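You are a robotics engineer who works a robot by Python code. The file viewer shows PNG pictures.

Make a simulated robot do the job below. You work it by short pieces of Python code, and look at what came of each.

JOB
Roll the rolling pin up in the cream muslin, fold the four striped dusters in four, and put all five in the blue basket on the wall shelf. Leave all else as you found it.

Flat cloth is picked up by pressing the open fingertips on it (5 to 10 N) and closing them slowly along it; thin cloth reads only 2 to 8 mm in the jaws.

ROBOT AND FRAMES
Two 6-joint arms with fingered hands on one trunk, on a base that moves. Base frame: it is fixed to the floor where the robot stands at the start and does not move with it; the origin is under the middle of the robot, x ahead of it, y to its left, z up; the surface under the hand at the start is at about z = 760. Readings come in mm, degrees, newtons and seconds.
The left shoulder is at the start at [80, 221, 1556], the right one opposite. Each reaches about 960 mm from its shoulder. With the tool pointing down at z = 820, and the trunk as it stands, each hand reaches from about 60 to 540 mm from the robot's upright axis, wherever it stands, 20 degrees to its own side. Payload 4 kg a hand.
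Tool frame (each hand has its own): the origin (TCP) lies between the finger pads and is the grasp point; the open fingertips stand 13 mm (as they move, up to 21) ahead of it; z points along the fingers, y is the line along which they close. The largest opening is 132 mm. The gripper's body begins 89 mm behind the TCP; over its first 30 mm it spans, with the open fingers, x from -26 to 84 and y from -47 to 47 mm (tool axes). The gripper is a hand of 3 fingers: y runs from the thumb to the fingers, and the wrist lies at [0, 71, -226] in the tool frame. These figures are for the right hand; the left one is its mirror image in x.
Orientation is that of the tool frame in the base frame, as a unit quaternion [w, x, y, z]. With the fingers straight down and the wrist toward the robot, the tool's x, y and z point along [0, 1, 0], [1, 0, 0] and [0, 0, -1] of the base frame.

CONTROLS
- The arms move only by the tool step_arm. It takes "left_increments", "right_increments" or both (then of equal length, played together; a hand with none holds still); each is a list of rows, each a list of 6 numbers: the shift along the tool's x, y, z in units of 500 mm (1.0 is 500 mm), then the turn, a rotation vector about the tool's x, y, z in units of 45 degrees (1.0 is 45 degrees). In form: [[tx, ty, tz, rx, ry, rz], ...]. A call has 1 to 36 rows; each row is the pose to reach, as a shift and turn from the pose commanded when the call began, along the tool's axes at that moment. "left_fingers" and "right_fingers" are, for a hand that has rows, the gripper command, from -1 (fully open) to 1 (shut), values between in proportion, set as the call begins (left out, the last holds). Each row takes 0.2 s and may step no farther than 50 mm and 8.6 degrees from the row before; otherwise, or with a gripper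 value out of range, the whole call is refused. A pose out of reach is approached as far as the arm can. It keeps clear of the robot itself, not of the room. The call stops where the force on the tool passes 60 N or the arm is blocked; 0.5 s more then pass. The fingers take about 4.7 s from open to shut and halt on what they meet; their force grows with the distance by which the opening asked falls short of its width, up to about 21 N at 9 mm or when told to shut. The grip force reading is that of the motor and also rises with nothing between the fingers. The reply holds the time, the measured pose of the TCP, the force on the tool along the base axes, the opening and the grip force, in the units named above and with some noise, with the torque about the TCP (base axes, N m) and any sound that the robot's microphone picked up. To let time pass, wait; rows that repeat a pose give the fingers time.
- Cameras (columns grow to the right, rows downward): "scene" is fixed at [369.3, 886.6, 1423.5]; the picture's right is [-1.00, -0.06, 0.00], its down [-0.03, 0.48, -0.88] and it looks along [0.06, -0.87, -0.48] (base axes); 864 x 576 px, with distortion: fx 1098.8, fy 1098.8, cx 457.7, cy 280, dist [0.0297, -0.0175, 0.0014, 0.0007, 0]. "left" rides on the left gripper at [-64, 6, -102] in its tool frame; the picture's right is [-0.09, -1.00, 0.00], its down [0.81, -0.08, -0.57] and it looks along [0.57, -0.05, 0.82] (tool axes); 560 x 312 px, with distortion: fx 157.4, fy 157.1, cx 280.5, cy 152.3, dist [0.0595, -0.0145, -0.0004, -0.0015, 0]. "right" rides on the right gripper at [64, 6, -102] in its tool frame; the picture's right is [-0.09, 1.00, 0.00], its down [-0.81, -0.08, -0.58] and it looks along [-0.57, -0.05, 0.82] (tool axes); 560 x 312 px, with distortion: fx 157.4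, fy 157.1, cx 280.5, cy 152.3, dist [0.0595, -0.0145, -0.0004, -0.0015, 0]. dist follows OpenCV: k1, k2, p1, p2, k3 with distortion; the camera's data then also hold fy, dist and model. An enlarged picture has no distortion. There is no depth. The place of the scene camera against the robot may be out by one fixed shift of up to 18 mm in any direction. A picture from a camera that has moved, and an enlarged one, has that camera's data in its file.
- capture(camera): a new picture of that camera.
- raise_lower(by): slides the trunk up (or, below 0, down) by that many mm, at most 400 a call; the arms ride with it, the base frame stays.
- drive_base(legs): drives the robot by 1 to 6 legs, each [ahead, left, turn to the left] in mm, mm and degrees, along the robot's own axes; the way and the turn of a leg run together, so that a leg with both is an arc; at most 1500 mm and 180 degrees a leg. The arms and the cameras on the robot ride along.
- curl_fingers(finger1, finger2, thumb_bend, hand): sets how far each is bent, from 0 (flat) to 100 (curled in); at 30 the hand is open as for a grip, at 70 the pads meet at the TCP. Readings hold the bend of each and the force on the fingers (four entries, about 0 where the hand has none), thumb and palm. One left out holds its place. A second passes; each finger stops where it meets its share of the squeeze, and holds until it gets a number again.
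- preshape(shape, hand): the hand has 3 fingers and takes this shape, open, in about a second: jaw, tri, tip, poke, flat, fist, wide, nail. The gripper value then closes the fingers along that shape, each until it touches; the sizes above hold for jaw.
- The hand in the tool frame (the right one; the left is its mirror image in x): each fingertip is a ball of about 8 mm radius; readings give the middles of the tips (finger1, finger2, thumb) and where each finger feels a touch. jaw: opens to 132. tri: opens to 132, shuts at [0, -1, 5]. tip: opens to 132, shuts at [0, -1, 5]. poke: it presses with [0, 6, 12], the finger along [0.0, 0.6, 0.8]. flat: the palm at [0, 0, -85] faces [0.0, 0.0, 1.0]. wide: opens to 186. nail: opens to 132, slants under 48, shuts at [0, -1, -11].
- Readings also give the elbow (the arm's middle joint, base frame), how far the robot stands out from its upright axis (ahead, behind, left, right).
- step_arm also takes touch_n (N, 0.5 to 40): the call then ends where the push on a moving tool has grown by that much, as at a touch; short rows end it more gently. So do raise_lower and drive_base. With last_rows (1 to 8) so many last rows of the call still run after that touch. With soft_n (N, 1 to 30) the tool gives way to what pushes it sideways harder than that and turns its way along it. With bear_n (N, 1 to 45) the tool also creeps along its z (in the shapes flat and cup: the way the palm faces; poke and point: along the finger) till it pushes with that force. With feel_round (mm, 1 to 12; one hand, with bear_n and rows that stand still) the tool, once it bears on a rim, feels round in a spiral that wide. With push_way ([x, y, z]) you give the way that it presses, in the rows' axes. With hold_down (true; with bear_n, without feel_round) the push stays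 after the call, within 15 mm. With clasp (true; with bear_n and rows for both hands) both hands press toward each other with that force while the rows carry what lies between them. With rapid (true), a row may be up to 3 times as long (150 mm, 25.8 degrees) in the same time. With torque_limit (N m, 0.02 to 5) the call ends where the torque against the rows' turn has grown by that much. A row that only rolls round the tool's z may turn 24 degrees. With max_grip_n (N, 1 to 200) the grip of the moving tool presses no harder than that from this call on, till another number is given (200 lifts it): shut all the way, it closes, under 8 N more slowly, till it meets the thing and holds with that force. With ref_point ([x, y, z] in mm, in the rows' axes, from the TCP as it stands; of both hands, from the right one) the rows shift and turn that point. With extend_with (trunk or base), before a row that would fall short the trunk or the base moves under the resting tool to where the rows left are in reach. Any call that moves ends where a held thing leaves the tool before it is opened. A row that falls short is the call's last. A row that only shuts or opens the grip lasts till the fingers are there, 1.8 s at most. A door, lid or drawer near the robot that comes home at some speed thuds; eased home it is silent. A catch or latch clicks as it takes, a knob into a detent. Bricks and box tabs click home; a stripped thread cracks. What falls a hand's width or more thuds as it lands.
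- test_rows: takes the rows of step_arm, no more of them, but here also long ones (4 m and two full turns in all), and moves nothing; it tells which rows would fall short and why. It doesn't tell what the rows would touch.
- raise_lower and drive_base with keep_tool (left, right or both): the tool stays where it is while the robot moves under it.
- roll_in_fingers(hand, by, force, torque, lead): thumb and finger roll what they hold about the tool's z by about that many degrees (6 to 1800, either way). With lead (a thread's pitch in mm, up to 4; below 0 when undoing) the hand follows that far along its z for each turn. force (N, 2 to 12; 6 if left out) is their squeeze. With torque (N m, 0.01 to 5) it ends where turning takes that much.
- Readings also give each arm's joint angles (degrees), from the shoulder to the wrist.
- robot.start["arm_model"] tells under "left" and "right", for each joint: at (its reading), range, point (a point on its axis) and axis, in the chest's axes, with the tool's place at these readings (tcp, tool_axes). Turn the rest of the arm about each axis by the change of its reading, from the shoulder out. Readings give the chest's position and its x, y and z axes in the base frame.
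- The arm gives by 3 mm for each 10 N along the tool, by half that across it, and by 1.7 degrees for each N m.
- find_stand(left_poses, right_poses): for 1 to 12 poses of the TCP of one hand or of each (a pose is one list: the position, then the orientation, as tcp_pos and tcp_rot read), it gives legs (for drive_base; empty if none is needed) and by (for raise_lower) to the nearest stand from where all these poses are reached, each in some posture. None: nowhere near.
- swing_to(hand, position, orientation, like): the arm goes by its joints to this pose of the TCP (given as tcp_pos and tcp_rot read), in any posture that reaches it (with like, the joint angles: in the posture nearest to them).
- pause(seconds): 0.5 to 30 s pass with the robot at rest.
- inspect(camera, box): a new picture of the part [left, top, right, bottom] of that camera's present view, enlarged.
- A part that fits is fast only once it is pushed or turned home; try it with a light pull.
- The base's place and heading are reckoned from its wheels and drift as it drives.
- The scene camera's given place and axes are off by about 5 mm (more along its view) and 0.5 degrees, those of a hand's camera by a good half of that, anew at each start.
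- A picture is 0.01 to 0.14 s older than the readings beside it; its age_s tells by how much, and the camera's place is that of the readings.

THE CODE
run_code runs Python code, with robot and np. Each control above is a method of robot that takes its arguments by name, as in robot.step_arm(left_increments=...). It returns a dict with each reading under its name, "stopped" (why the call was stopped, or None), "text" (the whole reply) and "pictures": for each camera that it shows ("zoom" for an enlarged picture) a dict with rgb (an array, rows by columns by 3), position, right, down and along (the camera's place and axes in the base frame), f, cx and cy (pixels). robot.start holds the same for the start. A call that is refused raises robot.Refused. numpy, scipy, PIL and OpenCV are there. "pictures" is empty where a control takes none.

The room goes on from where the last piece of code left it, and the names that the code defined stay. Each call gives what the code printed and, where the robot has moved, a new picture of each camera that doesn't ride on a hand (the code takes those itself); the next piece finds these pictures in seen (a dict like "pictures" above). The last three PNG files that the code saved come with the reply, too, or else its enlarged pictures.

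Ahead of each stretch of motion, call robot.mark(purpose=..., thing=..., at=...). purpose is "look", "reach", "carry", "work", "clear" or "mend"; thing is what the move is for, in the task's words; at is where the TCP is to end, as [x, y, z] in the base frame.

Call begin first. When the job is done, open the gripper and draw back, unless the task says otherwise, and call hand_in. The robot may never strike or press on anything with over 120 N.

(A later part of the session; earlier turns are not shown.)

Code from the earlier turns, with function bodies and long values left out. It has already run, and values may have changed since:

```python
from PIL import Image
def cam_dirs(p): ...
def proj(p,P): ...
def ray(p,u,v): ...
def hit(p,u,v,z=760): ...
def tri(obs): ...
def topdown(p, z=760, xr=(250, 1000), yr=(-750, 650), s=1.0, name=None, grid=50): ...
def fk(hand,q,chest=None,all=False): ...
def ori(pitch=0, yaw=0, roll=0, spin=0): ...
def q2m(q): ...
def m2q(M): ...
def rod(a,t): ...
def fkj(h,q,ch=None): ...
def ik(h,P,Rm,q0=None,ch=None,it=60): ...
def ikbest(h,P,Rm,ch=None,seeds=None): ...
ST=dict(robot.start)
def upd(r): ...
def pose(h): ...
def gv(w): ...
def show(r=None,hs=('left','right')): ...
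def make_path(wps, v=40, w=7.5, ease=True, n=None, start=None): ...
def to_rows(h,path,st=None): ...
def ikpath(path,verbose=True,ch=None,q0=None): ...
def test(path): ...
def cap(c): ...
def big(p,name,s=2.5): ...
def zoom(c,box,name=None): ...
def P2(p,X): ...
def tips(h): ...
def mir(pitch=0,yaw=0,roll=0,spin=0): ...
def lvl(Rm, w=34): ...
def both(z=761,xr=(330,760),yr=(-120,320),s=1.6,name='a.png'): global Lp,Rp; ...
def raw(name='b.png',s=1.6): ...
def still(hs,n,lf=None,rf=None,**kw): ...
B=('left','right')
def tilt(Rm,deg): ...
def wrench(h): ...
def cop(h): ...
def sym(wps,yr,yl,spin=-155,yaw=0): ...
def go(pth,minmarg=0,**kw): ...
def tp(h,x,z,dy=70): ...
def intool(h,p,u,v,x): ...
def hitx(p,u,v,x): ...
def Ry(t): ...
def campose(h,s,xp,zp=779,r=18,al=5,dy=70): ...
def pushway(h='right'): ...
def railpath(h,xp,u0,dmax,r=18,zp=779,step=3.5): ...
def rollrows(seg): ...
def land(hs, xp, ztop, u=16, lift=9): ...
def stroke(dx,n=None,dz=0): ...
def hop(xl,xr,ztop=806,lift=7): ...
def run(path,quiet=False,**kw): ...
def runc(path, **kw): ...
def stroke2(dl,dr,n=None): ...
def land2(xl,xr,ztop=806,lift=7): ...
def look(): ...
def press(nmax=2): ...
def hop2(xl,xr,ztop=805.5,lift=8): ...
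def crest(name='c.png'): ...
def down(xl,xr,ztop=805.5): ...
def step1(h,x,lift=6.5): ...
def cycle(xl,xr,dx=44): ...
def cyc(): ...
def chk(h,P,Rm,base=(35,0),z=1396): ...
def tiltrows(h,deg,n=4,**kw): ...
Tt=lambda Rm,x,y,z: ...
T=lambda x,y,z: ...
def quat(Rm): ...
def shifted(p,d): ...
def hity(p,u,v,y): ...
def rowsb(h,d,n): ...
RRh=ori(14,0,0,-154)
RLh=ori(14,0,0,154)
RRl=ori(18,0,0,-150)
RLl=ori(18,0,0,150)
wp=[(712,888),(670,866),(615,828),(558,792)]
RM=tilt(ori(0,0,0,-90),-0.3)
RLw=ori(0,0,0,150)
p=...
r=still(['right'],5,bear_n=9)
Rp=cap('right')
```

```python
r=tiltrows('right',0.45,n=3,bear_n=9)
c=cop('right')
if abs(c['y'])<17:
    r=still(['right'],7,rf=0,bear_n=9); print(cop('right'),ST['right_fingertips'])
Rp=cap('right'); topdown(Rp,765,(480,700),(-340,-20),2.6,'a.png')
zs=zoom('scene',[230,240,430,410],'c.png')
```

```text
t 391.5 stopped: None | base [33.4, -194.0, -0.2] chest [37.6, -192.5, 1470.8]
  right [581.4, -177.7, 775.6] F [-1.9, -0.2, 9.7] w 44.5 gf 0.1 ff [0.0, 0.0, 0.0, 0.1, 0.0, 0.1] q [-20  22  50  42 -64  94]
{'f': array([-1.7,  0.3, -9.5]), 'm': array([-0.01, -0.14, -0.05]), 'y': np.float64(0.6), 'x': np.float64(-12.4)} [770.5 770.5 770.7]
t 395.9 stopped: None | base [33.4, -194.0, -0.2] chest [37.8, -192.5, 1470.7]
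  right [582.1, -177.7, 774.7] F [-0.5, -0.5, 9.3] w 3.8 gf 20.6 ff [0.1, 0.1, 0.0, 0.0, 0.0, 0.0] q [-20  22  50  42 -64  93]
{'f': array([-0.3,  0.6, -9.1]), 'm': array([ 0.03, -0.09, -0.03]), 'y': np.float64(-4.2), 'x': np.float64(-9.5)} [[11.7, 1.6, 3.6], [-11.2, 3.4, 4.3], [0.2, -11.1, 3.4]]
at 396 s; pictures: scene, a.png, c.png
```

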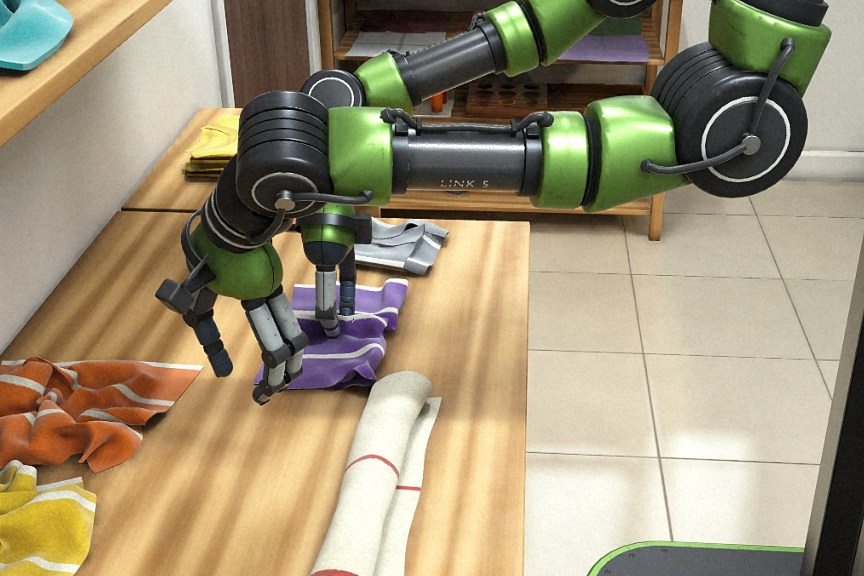

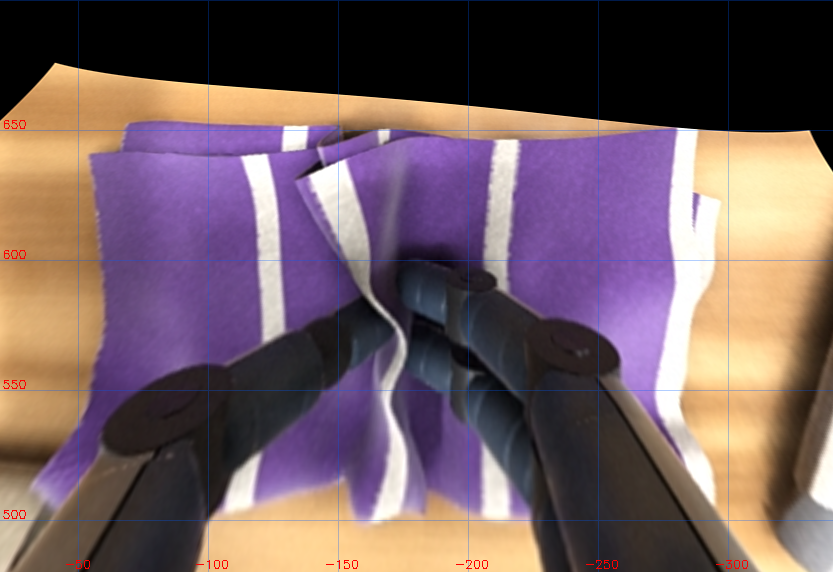

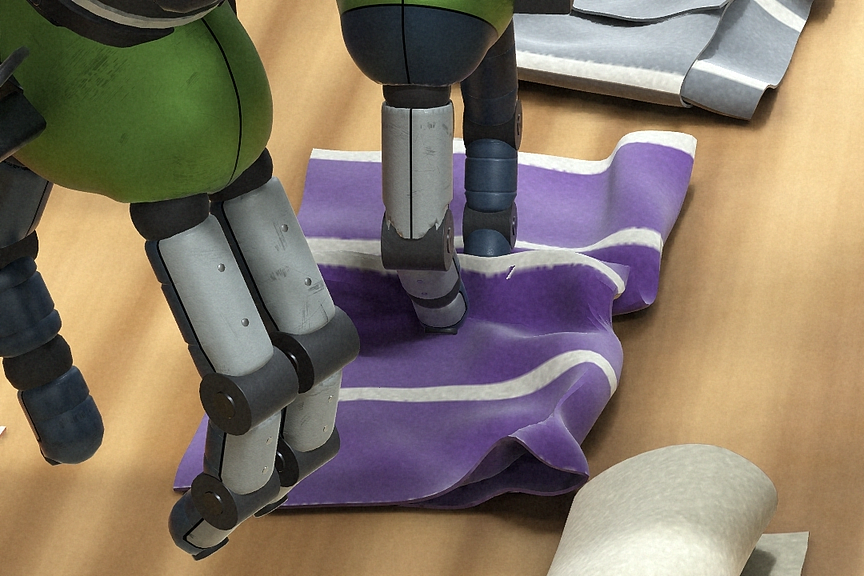

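```python
robot.mark(purpose='work',thing='purple striped duster',at=[470,-115,915])
RM0=ori(0,0,0,-90)
p=make_path({'right':[((582,-176,830),RM0),((570,-168,905),RM0),((470,-115,918),RM0)]},v=[16,22,26]); ikpath(p)
r=runc(p); show(r,['right'])
Rp=cap('right'); Lp=cap('left'); raw()
zs=zoom('scene',[300,170,560,400],'c.png')
```

```text
right rows 14 min margin 32 at 9 max err 0.0 max dq 5 q_end [-33   7  96  33 -81 124] wrist end [ 470. -186. 1144.] wrist xmax [ 582. -247. 1045.]
t 399.2 stopped: None | base [33.4, -194.0, -0.2] chest [38.3, -192.3, 1470.7]
  right [468.9, -115.9, 915.4] F [-0.2, -0.1, 0.1] w 3.1 gf 21.2 ff [0.1, 0.0, 0.0, 0.0, 0.1, 0.1] q [-33   6  97  34 -81 124]
at 400 s; pictures: scene, b.png, c.png
```

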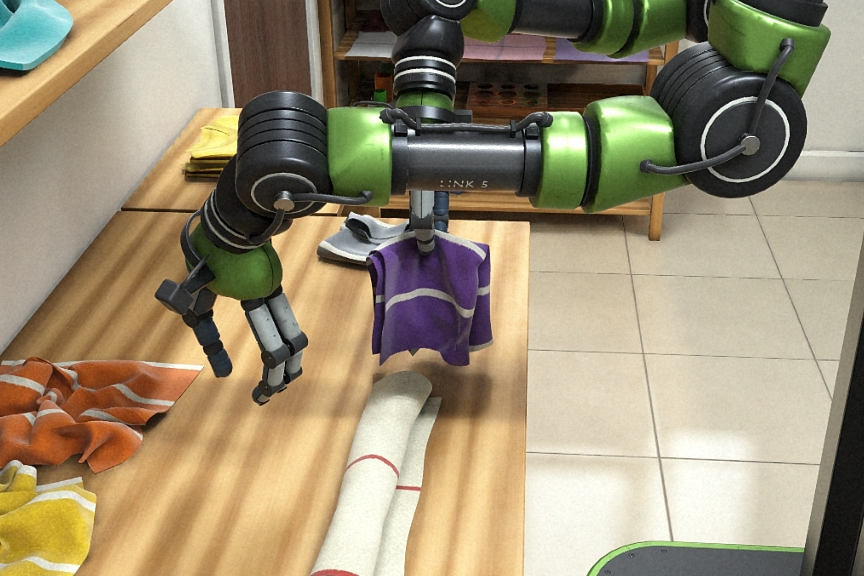

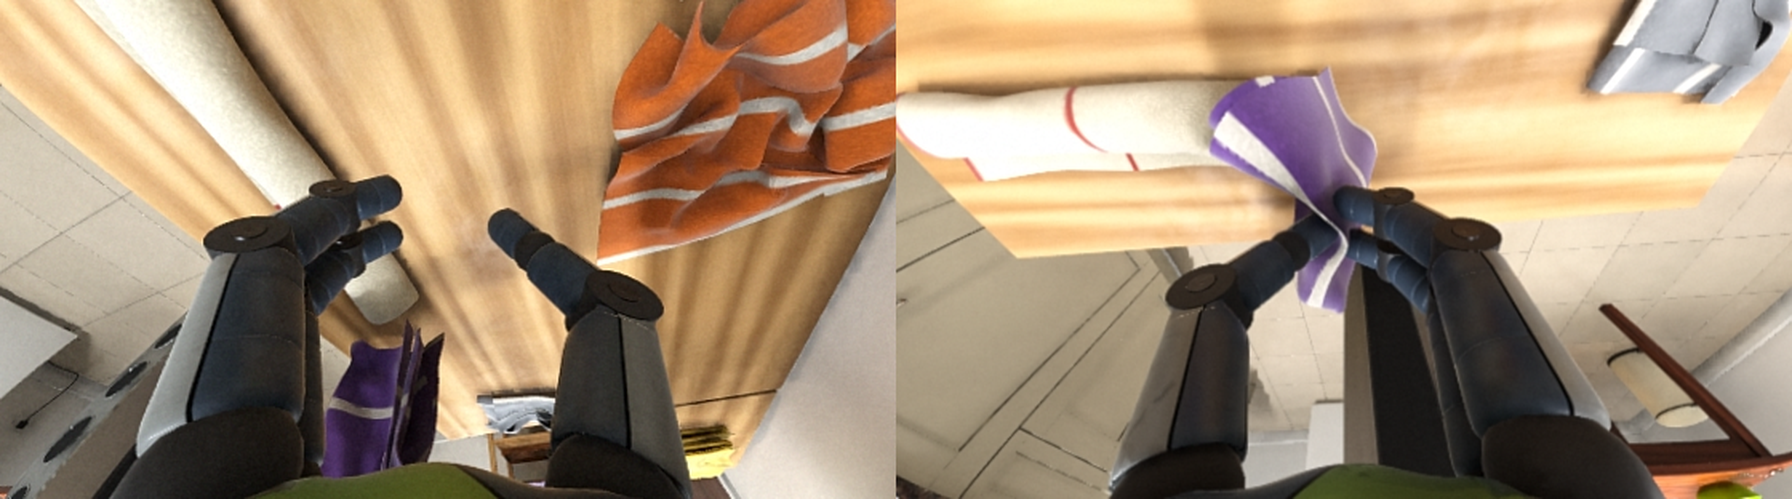

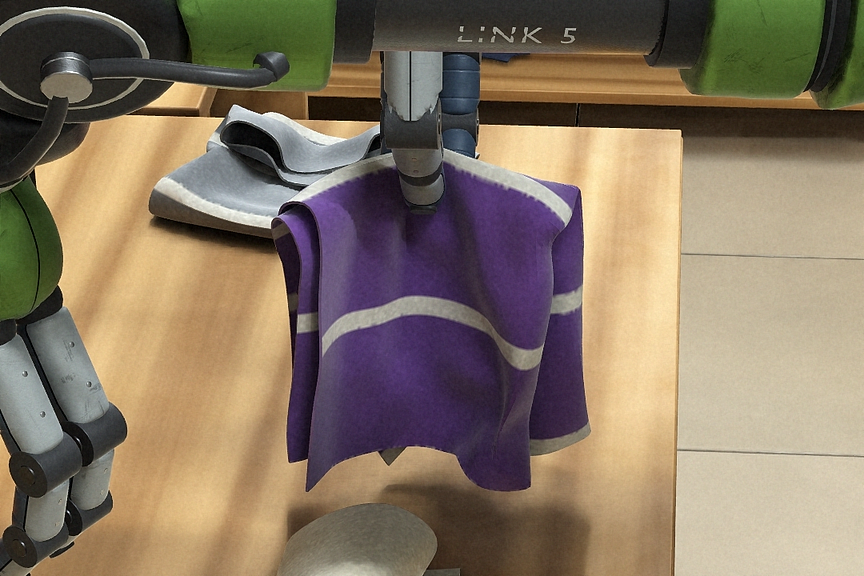

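```python
robot.mark(purpose='work',thing='purple striped duster',at=[468,-256,792])
RMr=ori(0,0,22,-90)
p=make_path({'right':[((468,-118,890),RM0),((468,-160,866),ori(0,0,6,-90)),((468,-212,826),ori(0,0,15,-90)),((468,-256,792),RMr)]},v=[16,20,20,16]); ikpath(p)
r=runc(p); show(r,['right'])
Rp=cap('right'); topdown(Rp,768,(370,580),(-340,-90),3,'a.png')
zs=zoom('scene',[340,230,540,380],'c.png')
```

```text
right rows 13 min margin 33 at 12 max err 0.0 max dq 5 q_end [ -1  -1  76  63 -82  78] wrist end [ 468. -406.  975.] wrist xmax [ 470. -187. 1135.]
t 403.0 stopped: None | base [33.4, -194.0, -0.2] chest [38.4, -193.0, 1470.7]
  right [468.8, -255.9, 791.8] F [0.0, 0.3, 0.6] w 3.1 gf 20.9 ff [0.0, 0.0, 0.0, 0.0, 0.1, 0.1] q [ -2  -1  77  63 -82  78]
at 403 s; pictures: scene, a.png, c.png
```

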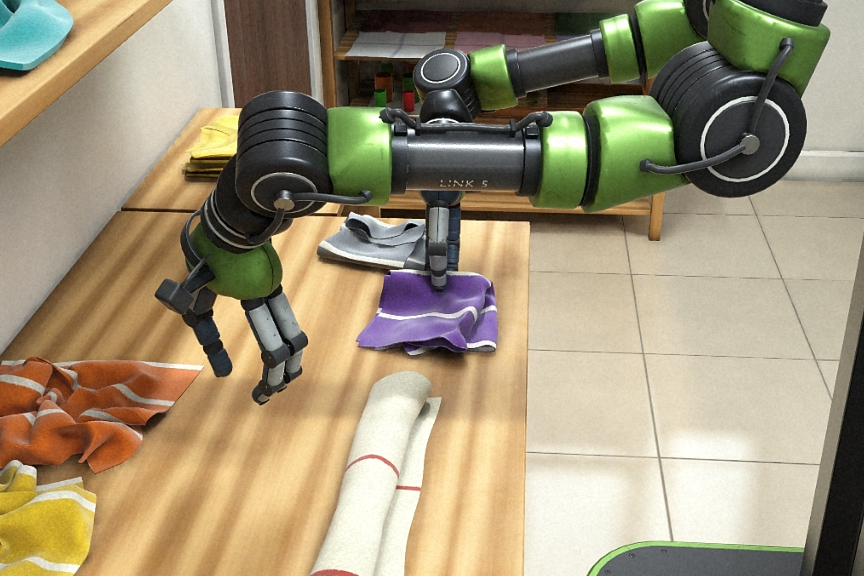

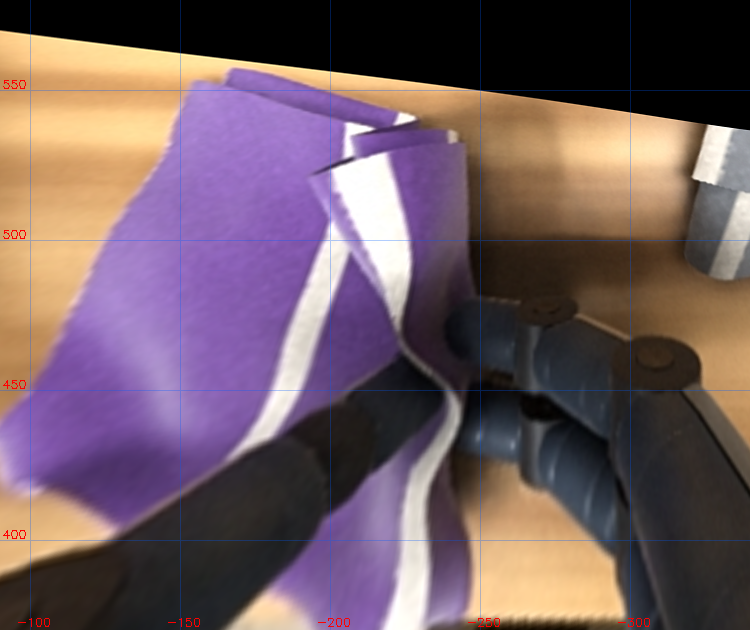

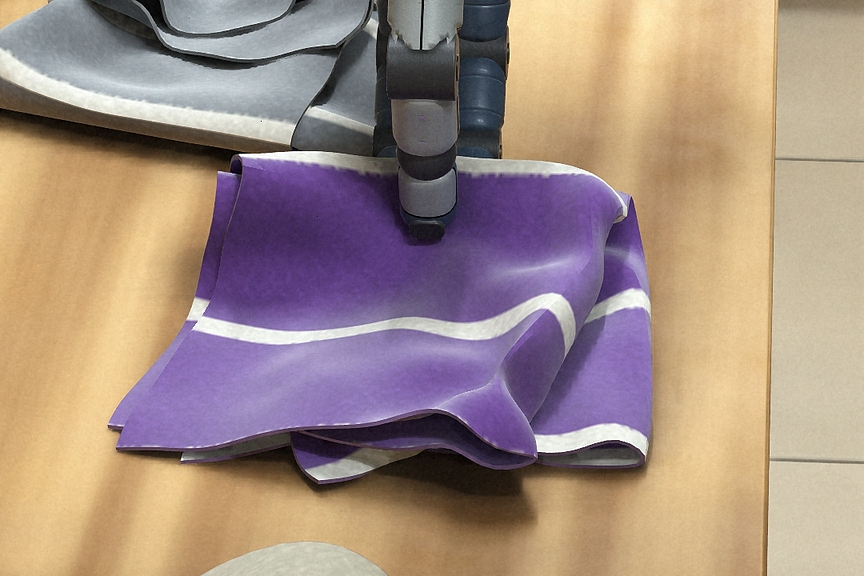

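```python
Lp=cap('left'); uv=proj(Lp,np.array([[480,-180,770.]]))[0]; print(uv)
zl=zoom('left',[int(uv[0])-55,int(uv[1])-40,int(uv[0])+55,min(312,int(uv[1])+30)],'a.png')
zs=zoom('scene',[350,290,510,370],'c.png')
Image.fromarray(topdown(zs,765,(370,580),(-300,-90),3.3)).save('b.png')
```

```text
[272.95895784 226.08013441]
at 403 s; pictures: a.png, c.png, b.png
```

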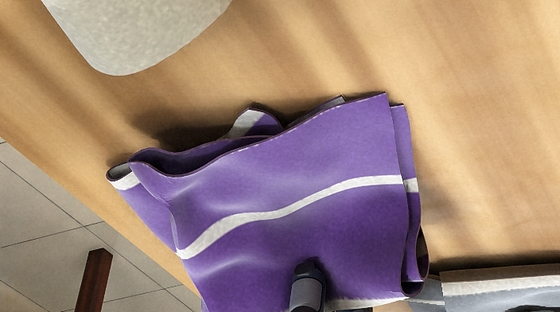

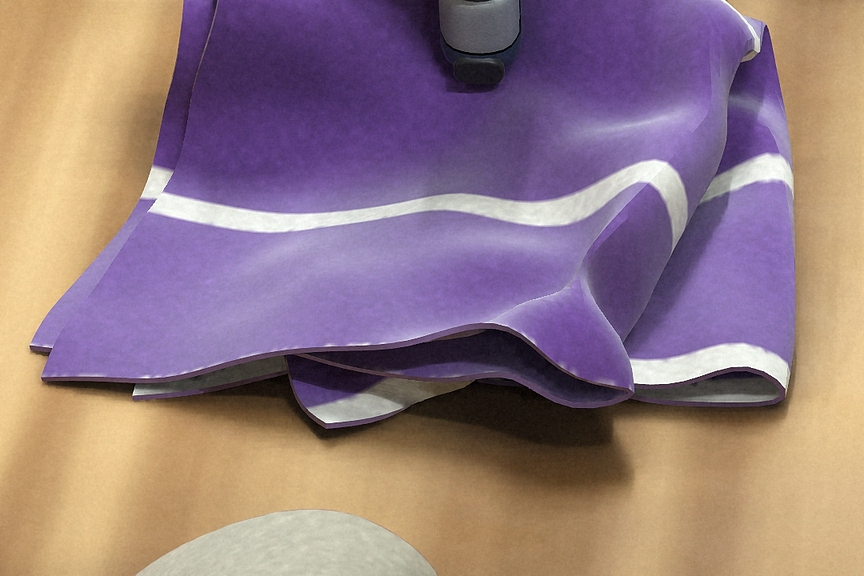

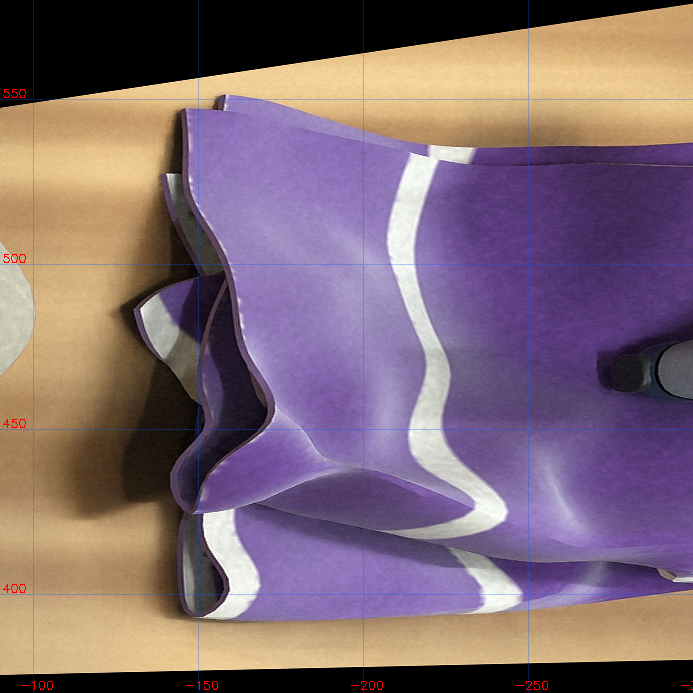

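```python
robot.mark(purpose='clear',thing='purple striped duster',at=[475,-268,850])
p=make_path({'right':[((468,-259,795),RMr),((475,-268,850),ori(0,0,14,-100))]},v=[1.6,18],ease=False)
r=go(p,rf=24)
Rp=cap('right'); topdown(Rp,768,(370,580),(-340,-90),3,'a.png')
zs=zoom('scene',[340,230,540,380],'c.png')
```

```text
t 404.8 stopped: None | base [33.4, -194.0, -0.2] chest [38.1, -192.8, 1470.7]
  right [474.0, -267.8, 850.1] F [-0.1, 0.3, 0.4] w 25.1 gf 0.0 ff [0.1, 0.0, 0.0, 0.1, 0.1, 0.0] q [ -4  -5  95  53 -80 100]
at 405 s; pictures: scene, a.png, c.png
```

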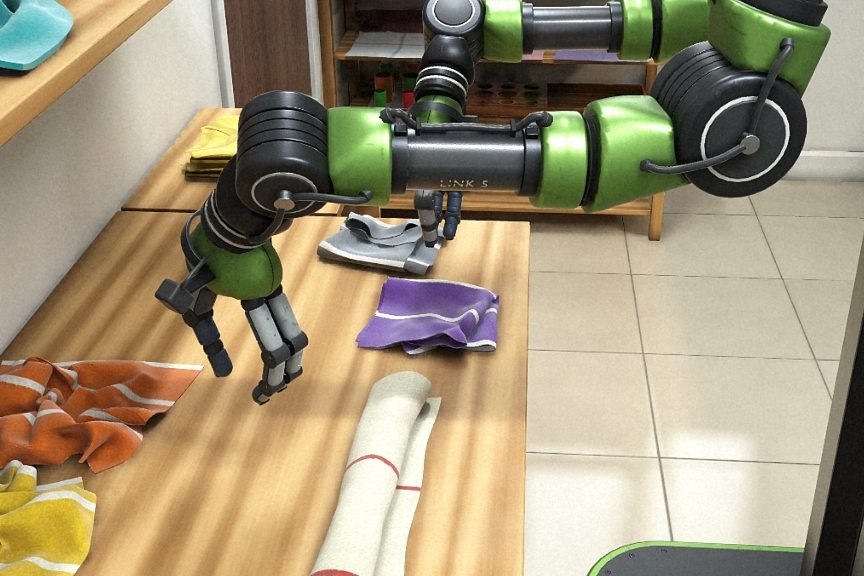

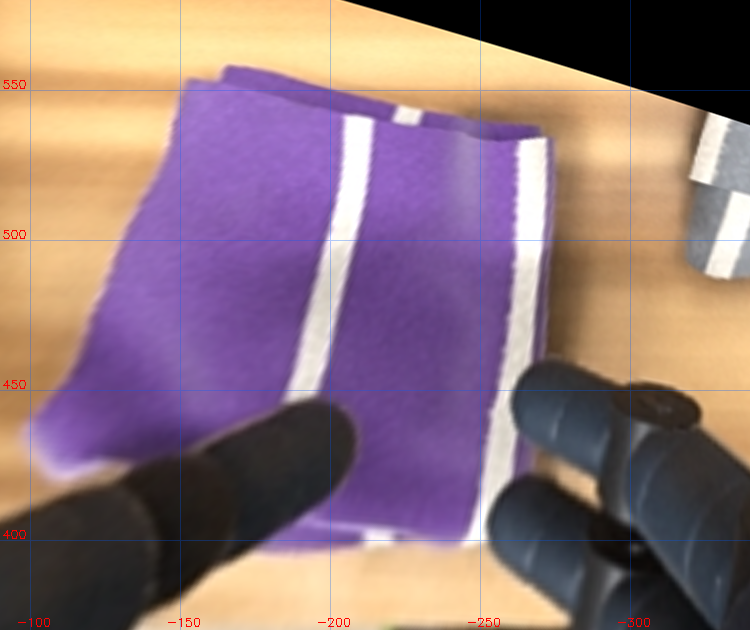

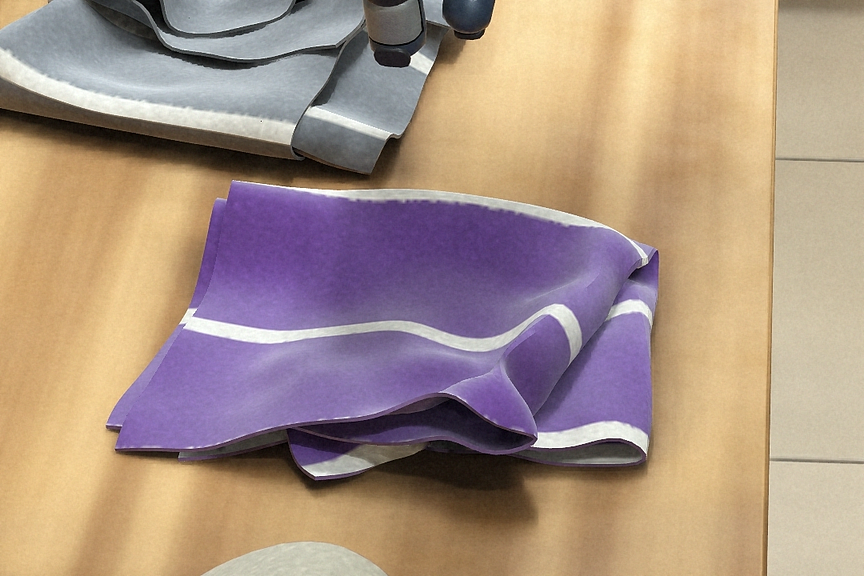

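```python
robot.mark(purpose='reach',thing='orange striped duster',at=[660,-105,865])
r=upd(robot.drive_base(legs=[[0,165,0]],keep_tool='left')); show(r)
p=make_path({'right':[((560,-105,868),ori(0,0,6,-128)),((655,-105,866),ori(0,0,0,-152))],'left':[((640,78,866),ori(0,0,0,146)),((665,88,864),ori(0,0,0,140))]},v=34)
r=go(p,rf=40)
both(765,(640,940),(-200,200),2.1); raw()
zs=zoom('scene',[0,340,230,500],'c.png')
```

```text
t 408.8 stopped: None | base [37.6, -33.3, -0.4] chest [38.2, -32.7, 1470.7]
  left [615.1, 64.7, 866.9] F [0.6, 0.3, -0.6] w 39.3 gf 0.1 ff [0.0, 0.0, 0.0, 0.0, 0.1, 0.0] q [-11  10  84  15 -56 157]
  right [474.0, -108.0, 849.8] F [0.0, 0.0, 0.5] w 25.1 gf 0.0 ff [0.1, 0.0, 0.1, 0.0, 0.1, 0.0] q [ -4  -5  95  53 -80 100]
t 411.3 stopped: None | base [37.5, -33.3, -0.4] chest [39.6, -31.9, 1470.7]
  right [654.6, -104.7, 866.3] F [-0.2, -0.2, 0.0] w 40.2 gf 0.0 ff [0.0, 0.0, 0.0, 0.0, 0.0, 0.0] q [-14  17  74  12 -53 162]
  left [665.1, 88.3, 864.1] F [-0.2, 0.2, -0.8] w 39.3 gf 0.1 ff [0.1, 0.0, 0.1, 0.0, 0.0, 0.0] q [ -6  18  73  25 -58 139]
at 411 s; pictures: scene, a.png, b.png, c.png
```

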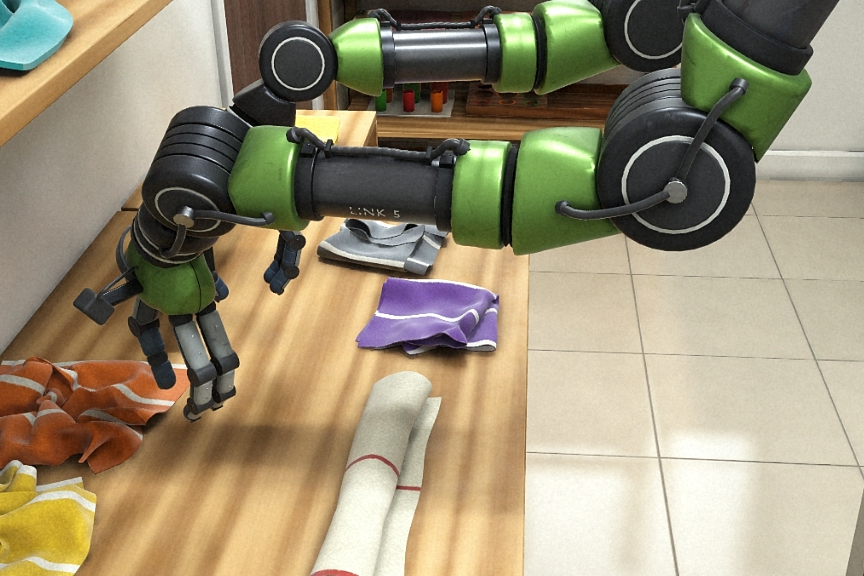

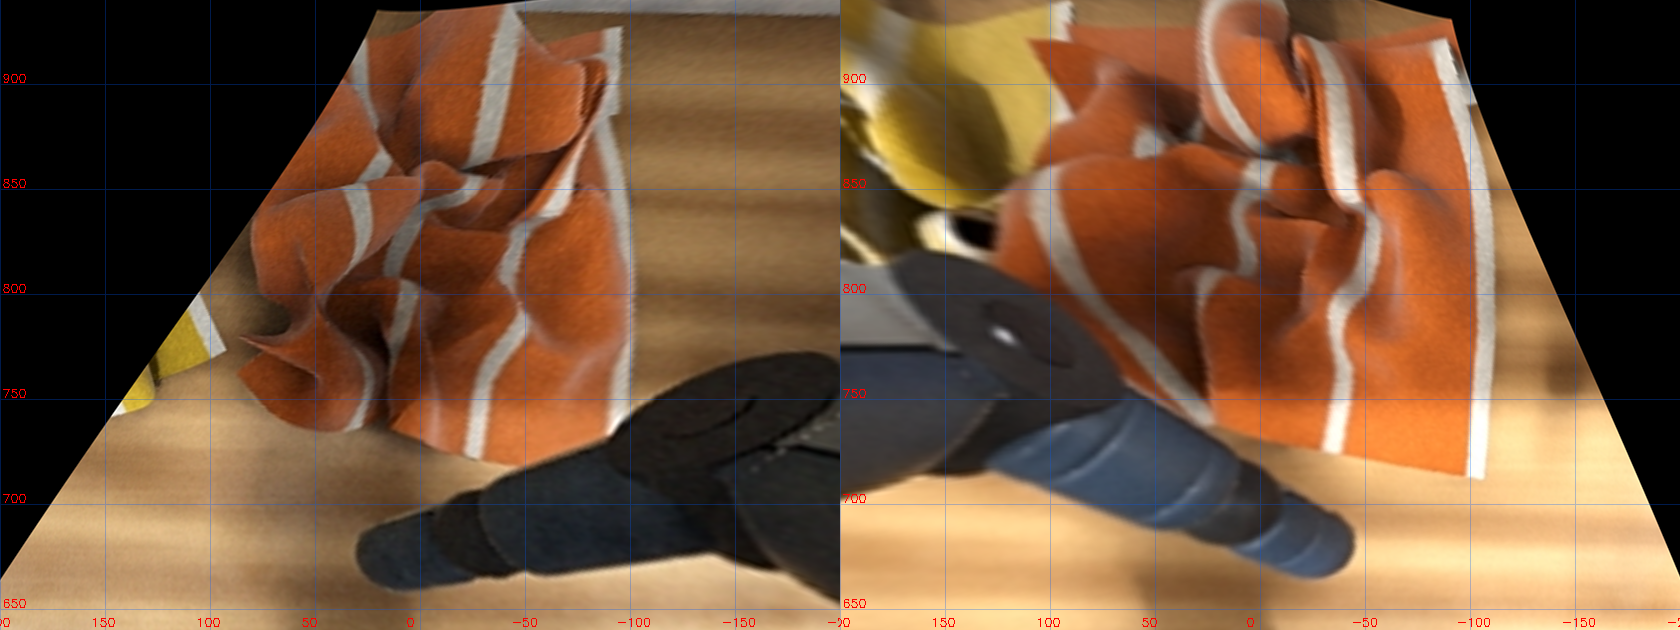

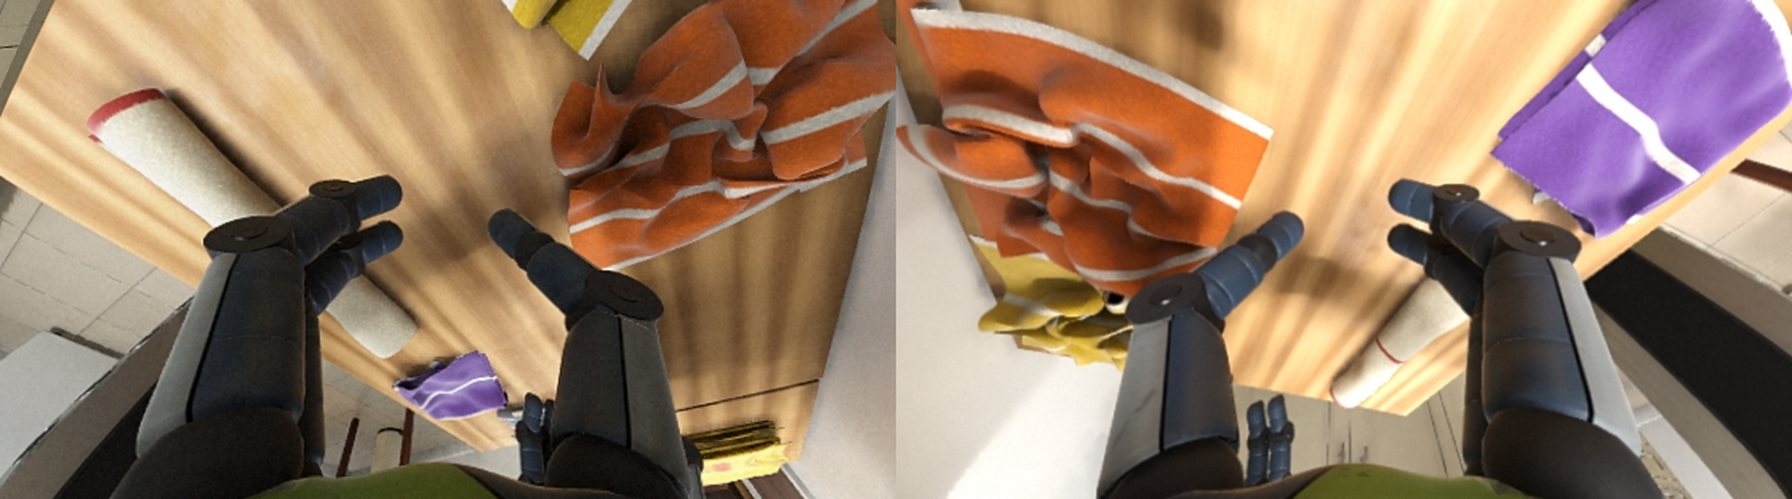

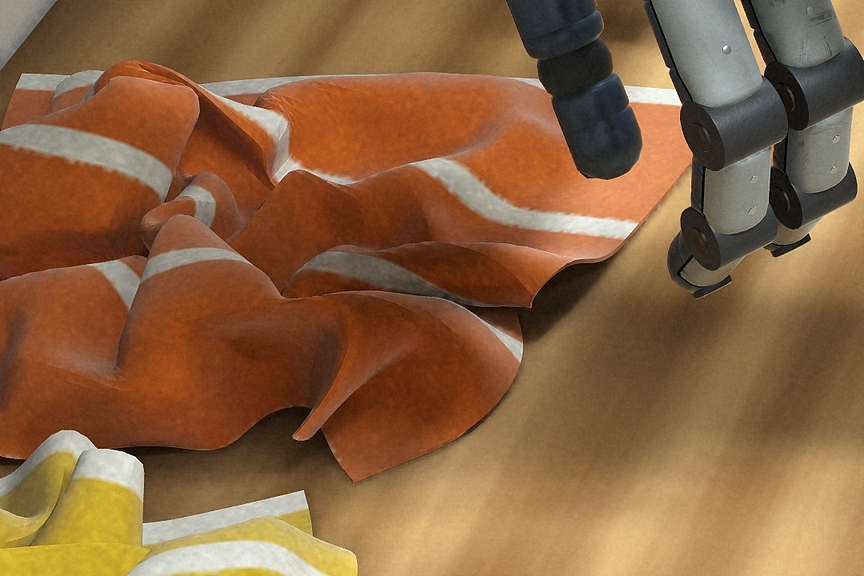

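```python
RdR=tilt(ori(0,0,0,-150),16); RdL=tilt(ori(0,0,0,150),16)
fo=np.array([0,48,5.])
F=lambda Rm,x,y,z:np.array([x,y,z])-Rm@fo
print(F(RdR,730,-86,771),F(RdL,751,61,771))
for a,b in (((730,-86),(751,61)),((592,-174),(586,54))): print(chk('right',F(RdR,*a,771),RdR,base=(37.5,-33.3),z=1400),chk('left',F(RdL,*b,771),RdL,base=(37.5,-33.3),z=1400))
p=make_path({'right':[(F(RdR,730,-86,862),RdR)],'left':[(F(RdL,751,61,862),RdL)]},v=30); ikpath(p)
```

```text
[768.76535356 -63.61881269 789.03690156] [789.76535356  38.61881269 789.03690156]
32 [-13  31  46  33 -26 140] 37 [ -9  35  39  43 -27 128]
31 [ -5   3  86  32 -41 140] 21 [-13   4  85  24 -37 151]
right rows 7 min margin 11 at 0 max err 0.0 max dq 5 q_end [-13  31  50  30 -30 144] wrist end [ 656. -129. 1077.] wrist xmax [ 656. -129. 1077.]
left rows 7 min margin 32 at 2 max err 0.0 max dq 6 q_end [ -8  34  46  37 -30 135] wrist end [ 677.  104. 1077.] wrist xmax [ 677.  104. 1077.]
at 411 s; pictures: none, as the robot has not moved
```

```python
robot.mark(purpose='reach',thing='orange striped duster',at=[769,-64,789])
r=go(p,lf=80,rf=80,quiet=True)
r=upd(robot.raise_lower(by=-68)); show(r); print(tips('left').round(1),tips('right').round(1))
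both(765,(680,940),(-160,140),2.8)
zs=zoom('scene',[0,340,230,500],'c.png')
```

```text
t 414.7 stopped: None | base [37.5, -33.3, -0.4] chest [39.8, -32.1, 1402.4]
  left [789.3, 38.7, 811.3] F [-0.2, 0.8, 0.8] w 80.5 gf 0.1 ff [0.0, 0.0, 0.1, 0.0, 0.0, 0.1] q [ -8  33  48  36 -32 136]
  right [768.8, -63.8, 812.1] F [0.9, -0.2, 0.8] w 79.6 gf 0.0 ff [0.0, 0.0, 0.0, 0.0, 0.0, 0.0] q [-14  30  52  28 -30 146]
[[756.4  71.8 792. ]
 [743.8  51.6 793.9]
 [830.9  14.4 821. ]] [[735.4 -96.8 794. ]
 [724.5 -75.  794.4]
 [810.5 -39.4 821.7]]
at 415 s; pictures: scene, a.png, c.png
```

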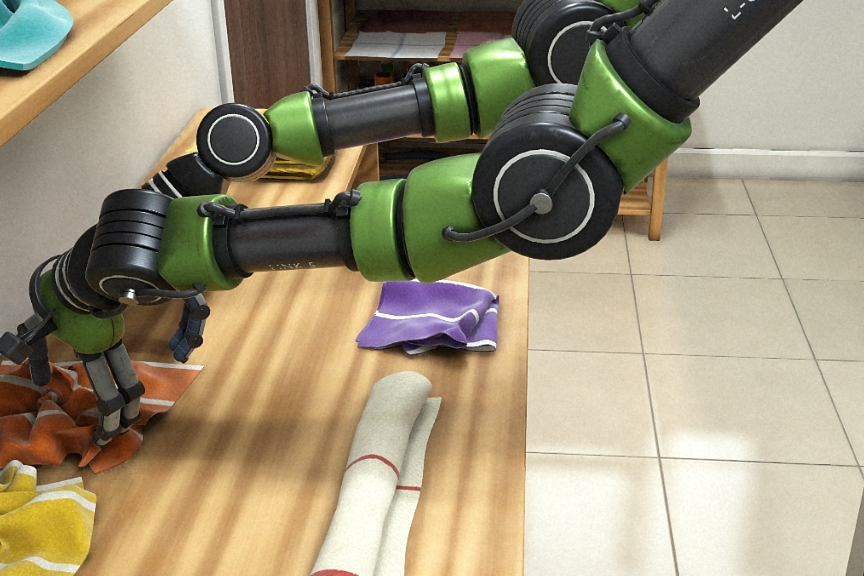

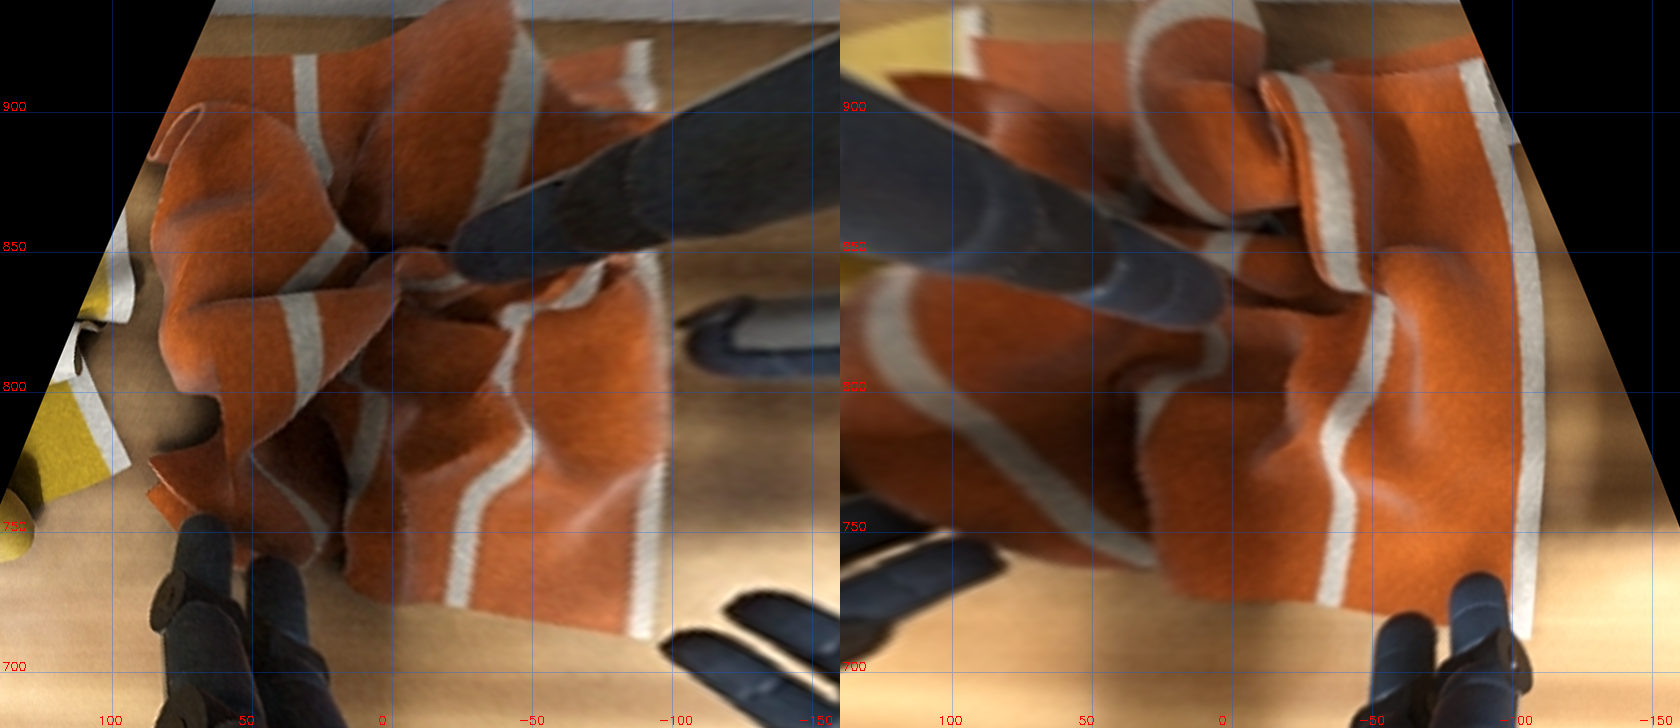

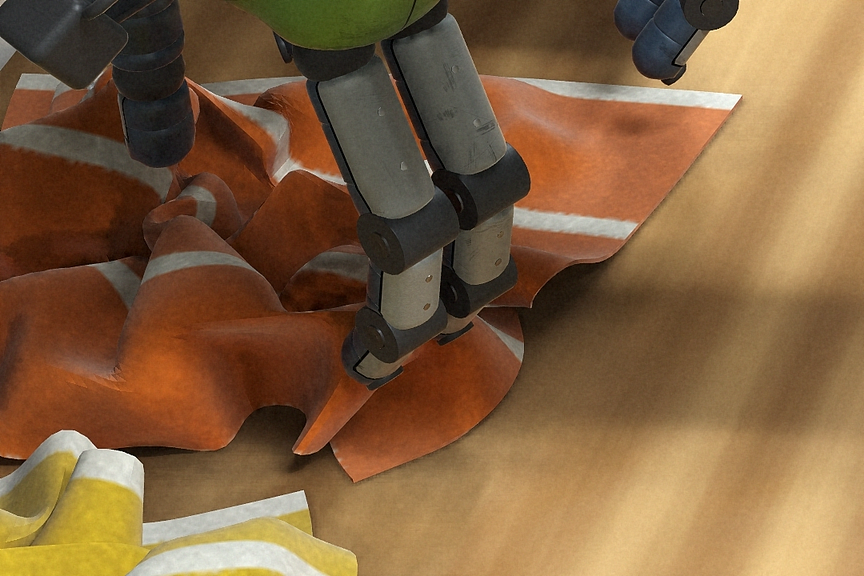

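```python
p=make_path({'right':[(F(RdR,730,-86,780),RdR),(F(RdR,730,-86,772),RdR)],'left':[(F(RdL,741,58,780),RdL),(F(RdL,747,55,772),RdL)]},v=[8,5],ease=False)
r=go(p,quiet=True); Z0={h:wrench(h) for h in B}
r=still(B,5,bear_n=4); print(tips('left').round(1),tips('right').round(1))
zl=zoom('left',[185,65,355,185],'a.png'); zs=zoom('scene',[30,390,180,490],'c.png')
```

```text
t 418.2 stopped: None | base [37.5, -33.3, -0.4] chest [39.3, -32.1, 1402.4]
  left [787.3, 31.9, 788.3] F [-0.7, 0.4, 2.3] w 80.5 gf 0.0 ff [0.0, 0.1, 0.0, 0.1, 0.0, 0.0] q [ -9  34  40  42 -26 129]
  right [770.7, -63.9, 788.6] F [-0.3, 0.1, 2.9] w 79.8 gf 0.0 ff [0.0, 0.0, 0.0, 0.0, 0.1, 0.1] q [-13  32  44  34 -26 138]
[[753.8  64.5 770.8]
 [742.   44.9 770.5]
 [828.8   7.5 798.3]] [[737.5 -97.2 770.7]
 [726.4 -75.5 771.1]
 [812.2 -39.1 798. ]]
at 418 s; pictures: scene, a.png, c.png
```

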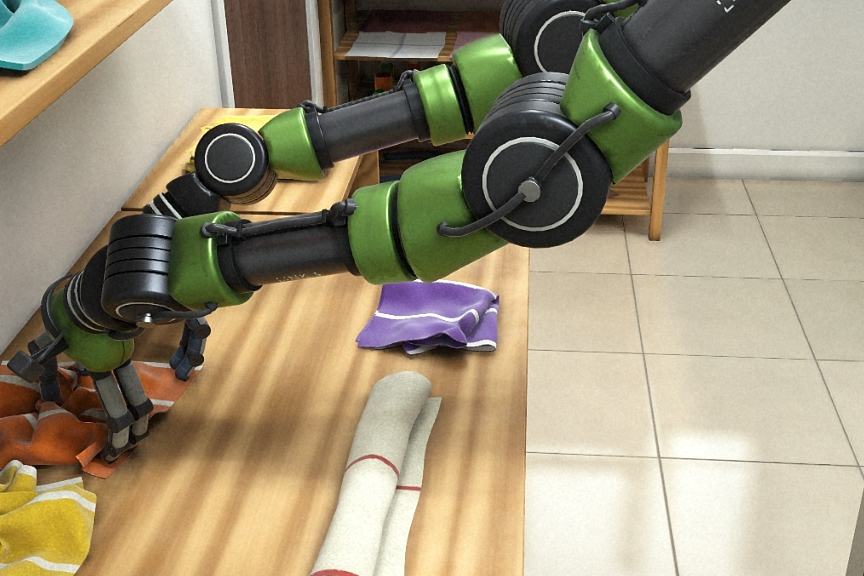

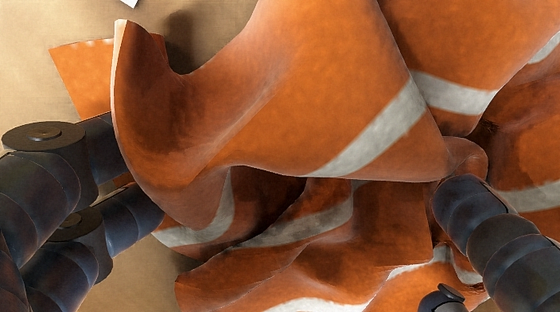

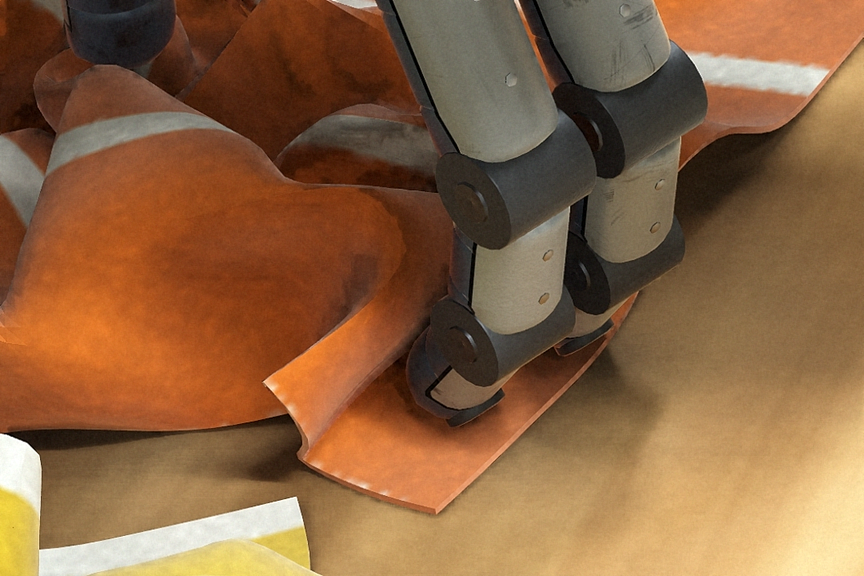

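```python
robot.mark(purpose='work',thing='orange striped duster',at=[630,-145,789])
RdR2=tilt(ori(0,0,0,-142),16); RdL2=tilt(ori(0,0,0,164),16)
def fm(h): P,Rm=pose(h); return P+Rm@fo
zr_,zl_=fm('right')[2],fm('left')[2]; print(fm('right'),fm('left'))
p=make_path({'right':[(F(RdR,680,-140,zr_),RdR),(F(RdR2,594,-174,zr_),RdR2)],'left':[(F(RdL,690,45,zl_),tilt(ori(0,0,0,155),16)),(F(RdL2,585,40,zl_),RdL2)]},v=18); ikpath(p)
r=go(p,bear_n=5); print(fm('right'),fm('left'))
both(763,(540,920),(-240,140),2.2); raw()
zs=zoom('scene',[0,290,380,520],'c.png')
```

```text
[731.96410941 -86.45308796 770.71455889] [748.65343671  54.50503684 770.28735291]
right rows 12 min margin 33 at 4 max err 0.1 max dq 5 q_end [ -4   5  83  41 -46 128] wrist end [ 527. -227.  986.] wrist xmax [ 655. -134.  986.]
left rows 12 min margin -11 at 11 max err 0.0 max dq 6 q_end [-18   4  84  -3 -33 183] wrist end [503.  64. 986.] wrist xmax [670.  95. 986.]
right rows 12 min margin 33 at 4 max err 0.1 max dq 5 q_end [ -4   5  83  41 -46 128] wrist end [ 527. -227.  986.] wrist xmax [ 655. -134.  986.]
left rows 12 min margin -11 at 11 max err 0.0 max dq 6 q_end [-18   4  84  -3 -33 183] wrist end [503.  64. 986.] wrist xmax [670.  95. 986.]
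left hand would fall short: row 10, 11, 12 (row 10: joint 6 at its end (1 is at the shoulder); short by 19.0 mm and 2.0 degrees; the last pose is in reach with the trunk moved by 50.0 mm; with extend_with the robot looks for a place from which the rows are in reach)
left fingertips at the last pose, as now bent (base frame): [[588.0, 50.0, 769.0], [581.0, 27.0, 769.0], [674.0, 14.0, 797.0]]
right fingertips at the last pose, as now bent (base frame): [[600.0, -182.0, 768.0], [586.0, -164.0, 769.0], [666.0, -116.0, 797.0]]
Traceback (most recent call last):
  File "code150", line 6, in <module>
    r=go(p,bear_n=5); print(fm('right'),fm('left'))
  File "code30", line 6, in go
    ikpath(pth); print(t); raise RuntimeError('not in reach')
                           ^^^^^^^^^^^^^^^^^^^^^^^^^^^^^^^^^^
RuntimeError: not in reach
at 418 s; pictures: scene
```

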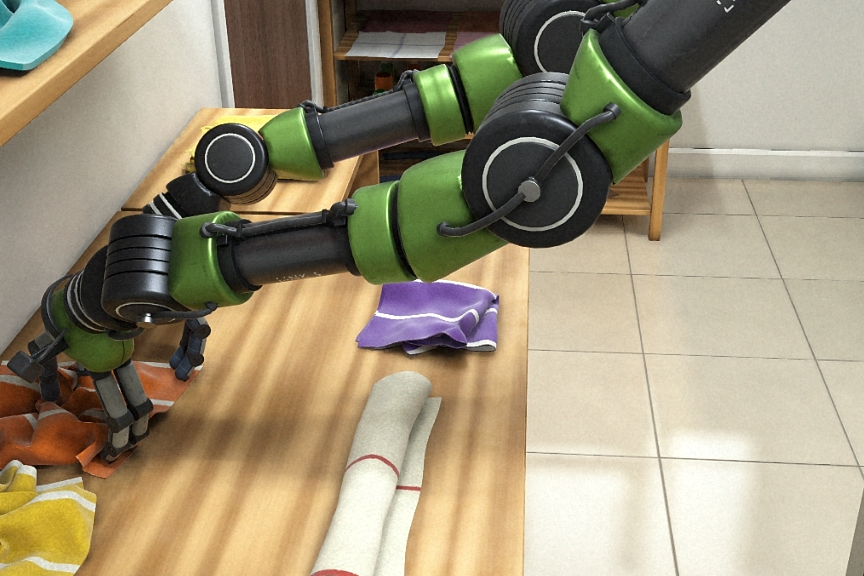

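```python
RdL2=tilt(ori(0,0,0,156),16)
p=make_path({'right':[(F(RdR,680,-140,zr_),RdR),(F(RdR2,594,-174,zr_),RdR2)],'left':[(F(RdL,690,45,zl_),tilt(ori(0,0,0,155),16)),(F(RdL2,588,40,zl_),RdL2)]},v=18); ikpath(p)
r=go(p,bear_n=5); print(fm('right'),fm('left'))
both(763,(540,920),(-240,140),2.2); raw()
zs=zoom('scene',[0,290,380,520],'c.png')
```

```text
right rows 12 min margin 33 at 4 max err 0.1 max dq 5 q_end [ -4   5  83  41 -46 128] wrist end [ 527. -227.  986.] wrist xmax [ 655. -134.  986.]
left rows 12 min margin 6 at 11 max err 0.1 max dq 6 q_end [-16   5  84  12 -33 166] wrist end [510.  75. 986.] wrist xmax [670.  95. 986.]
t 421.2 stopped: None | base [37.6, -33.4, -0.5] chest [34.7, -32.0, 1402.5]
  right [635.6, -144.7, 787.8] F [6.2, 1.9, 24.4] w 80.5 gf 0.0 ff [0.1, 0.1, 0.0, 0.0, 0.0, 0.1] q [ -5   6  82  40 -45 128]
  left [635.5, 18.4, 787.5] F [5.6, -1.0, 21.7] w 80.2 gf 0.0 ff [0.0, 0.1, 0.0, 0.0, 0.0, 0.0] q [-16   6  82  10 -33 167]
[ 600.33154778 -172.45882078  770.06347987] [594.42761447  36.35043031 769.61589537]
at 421 s; pictures: scene, a.png, b.png, c.png
```

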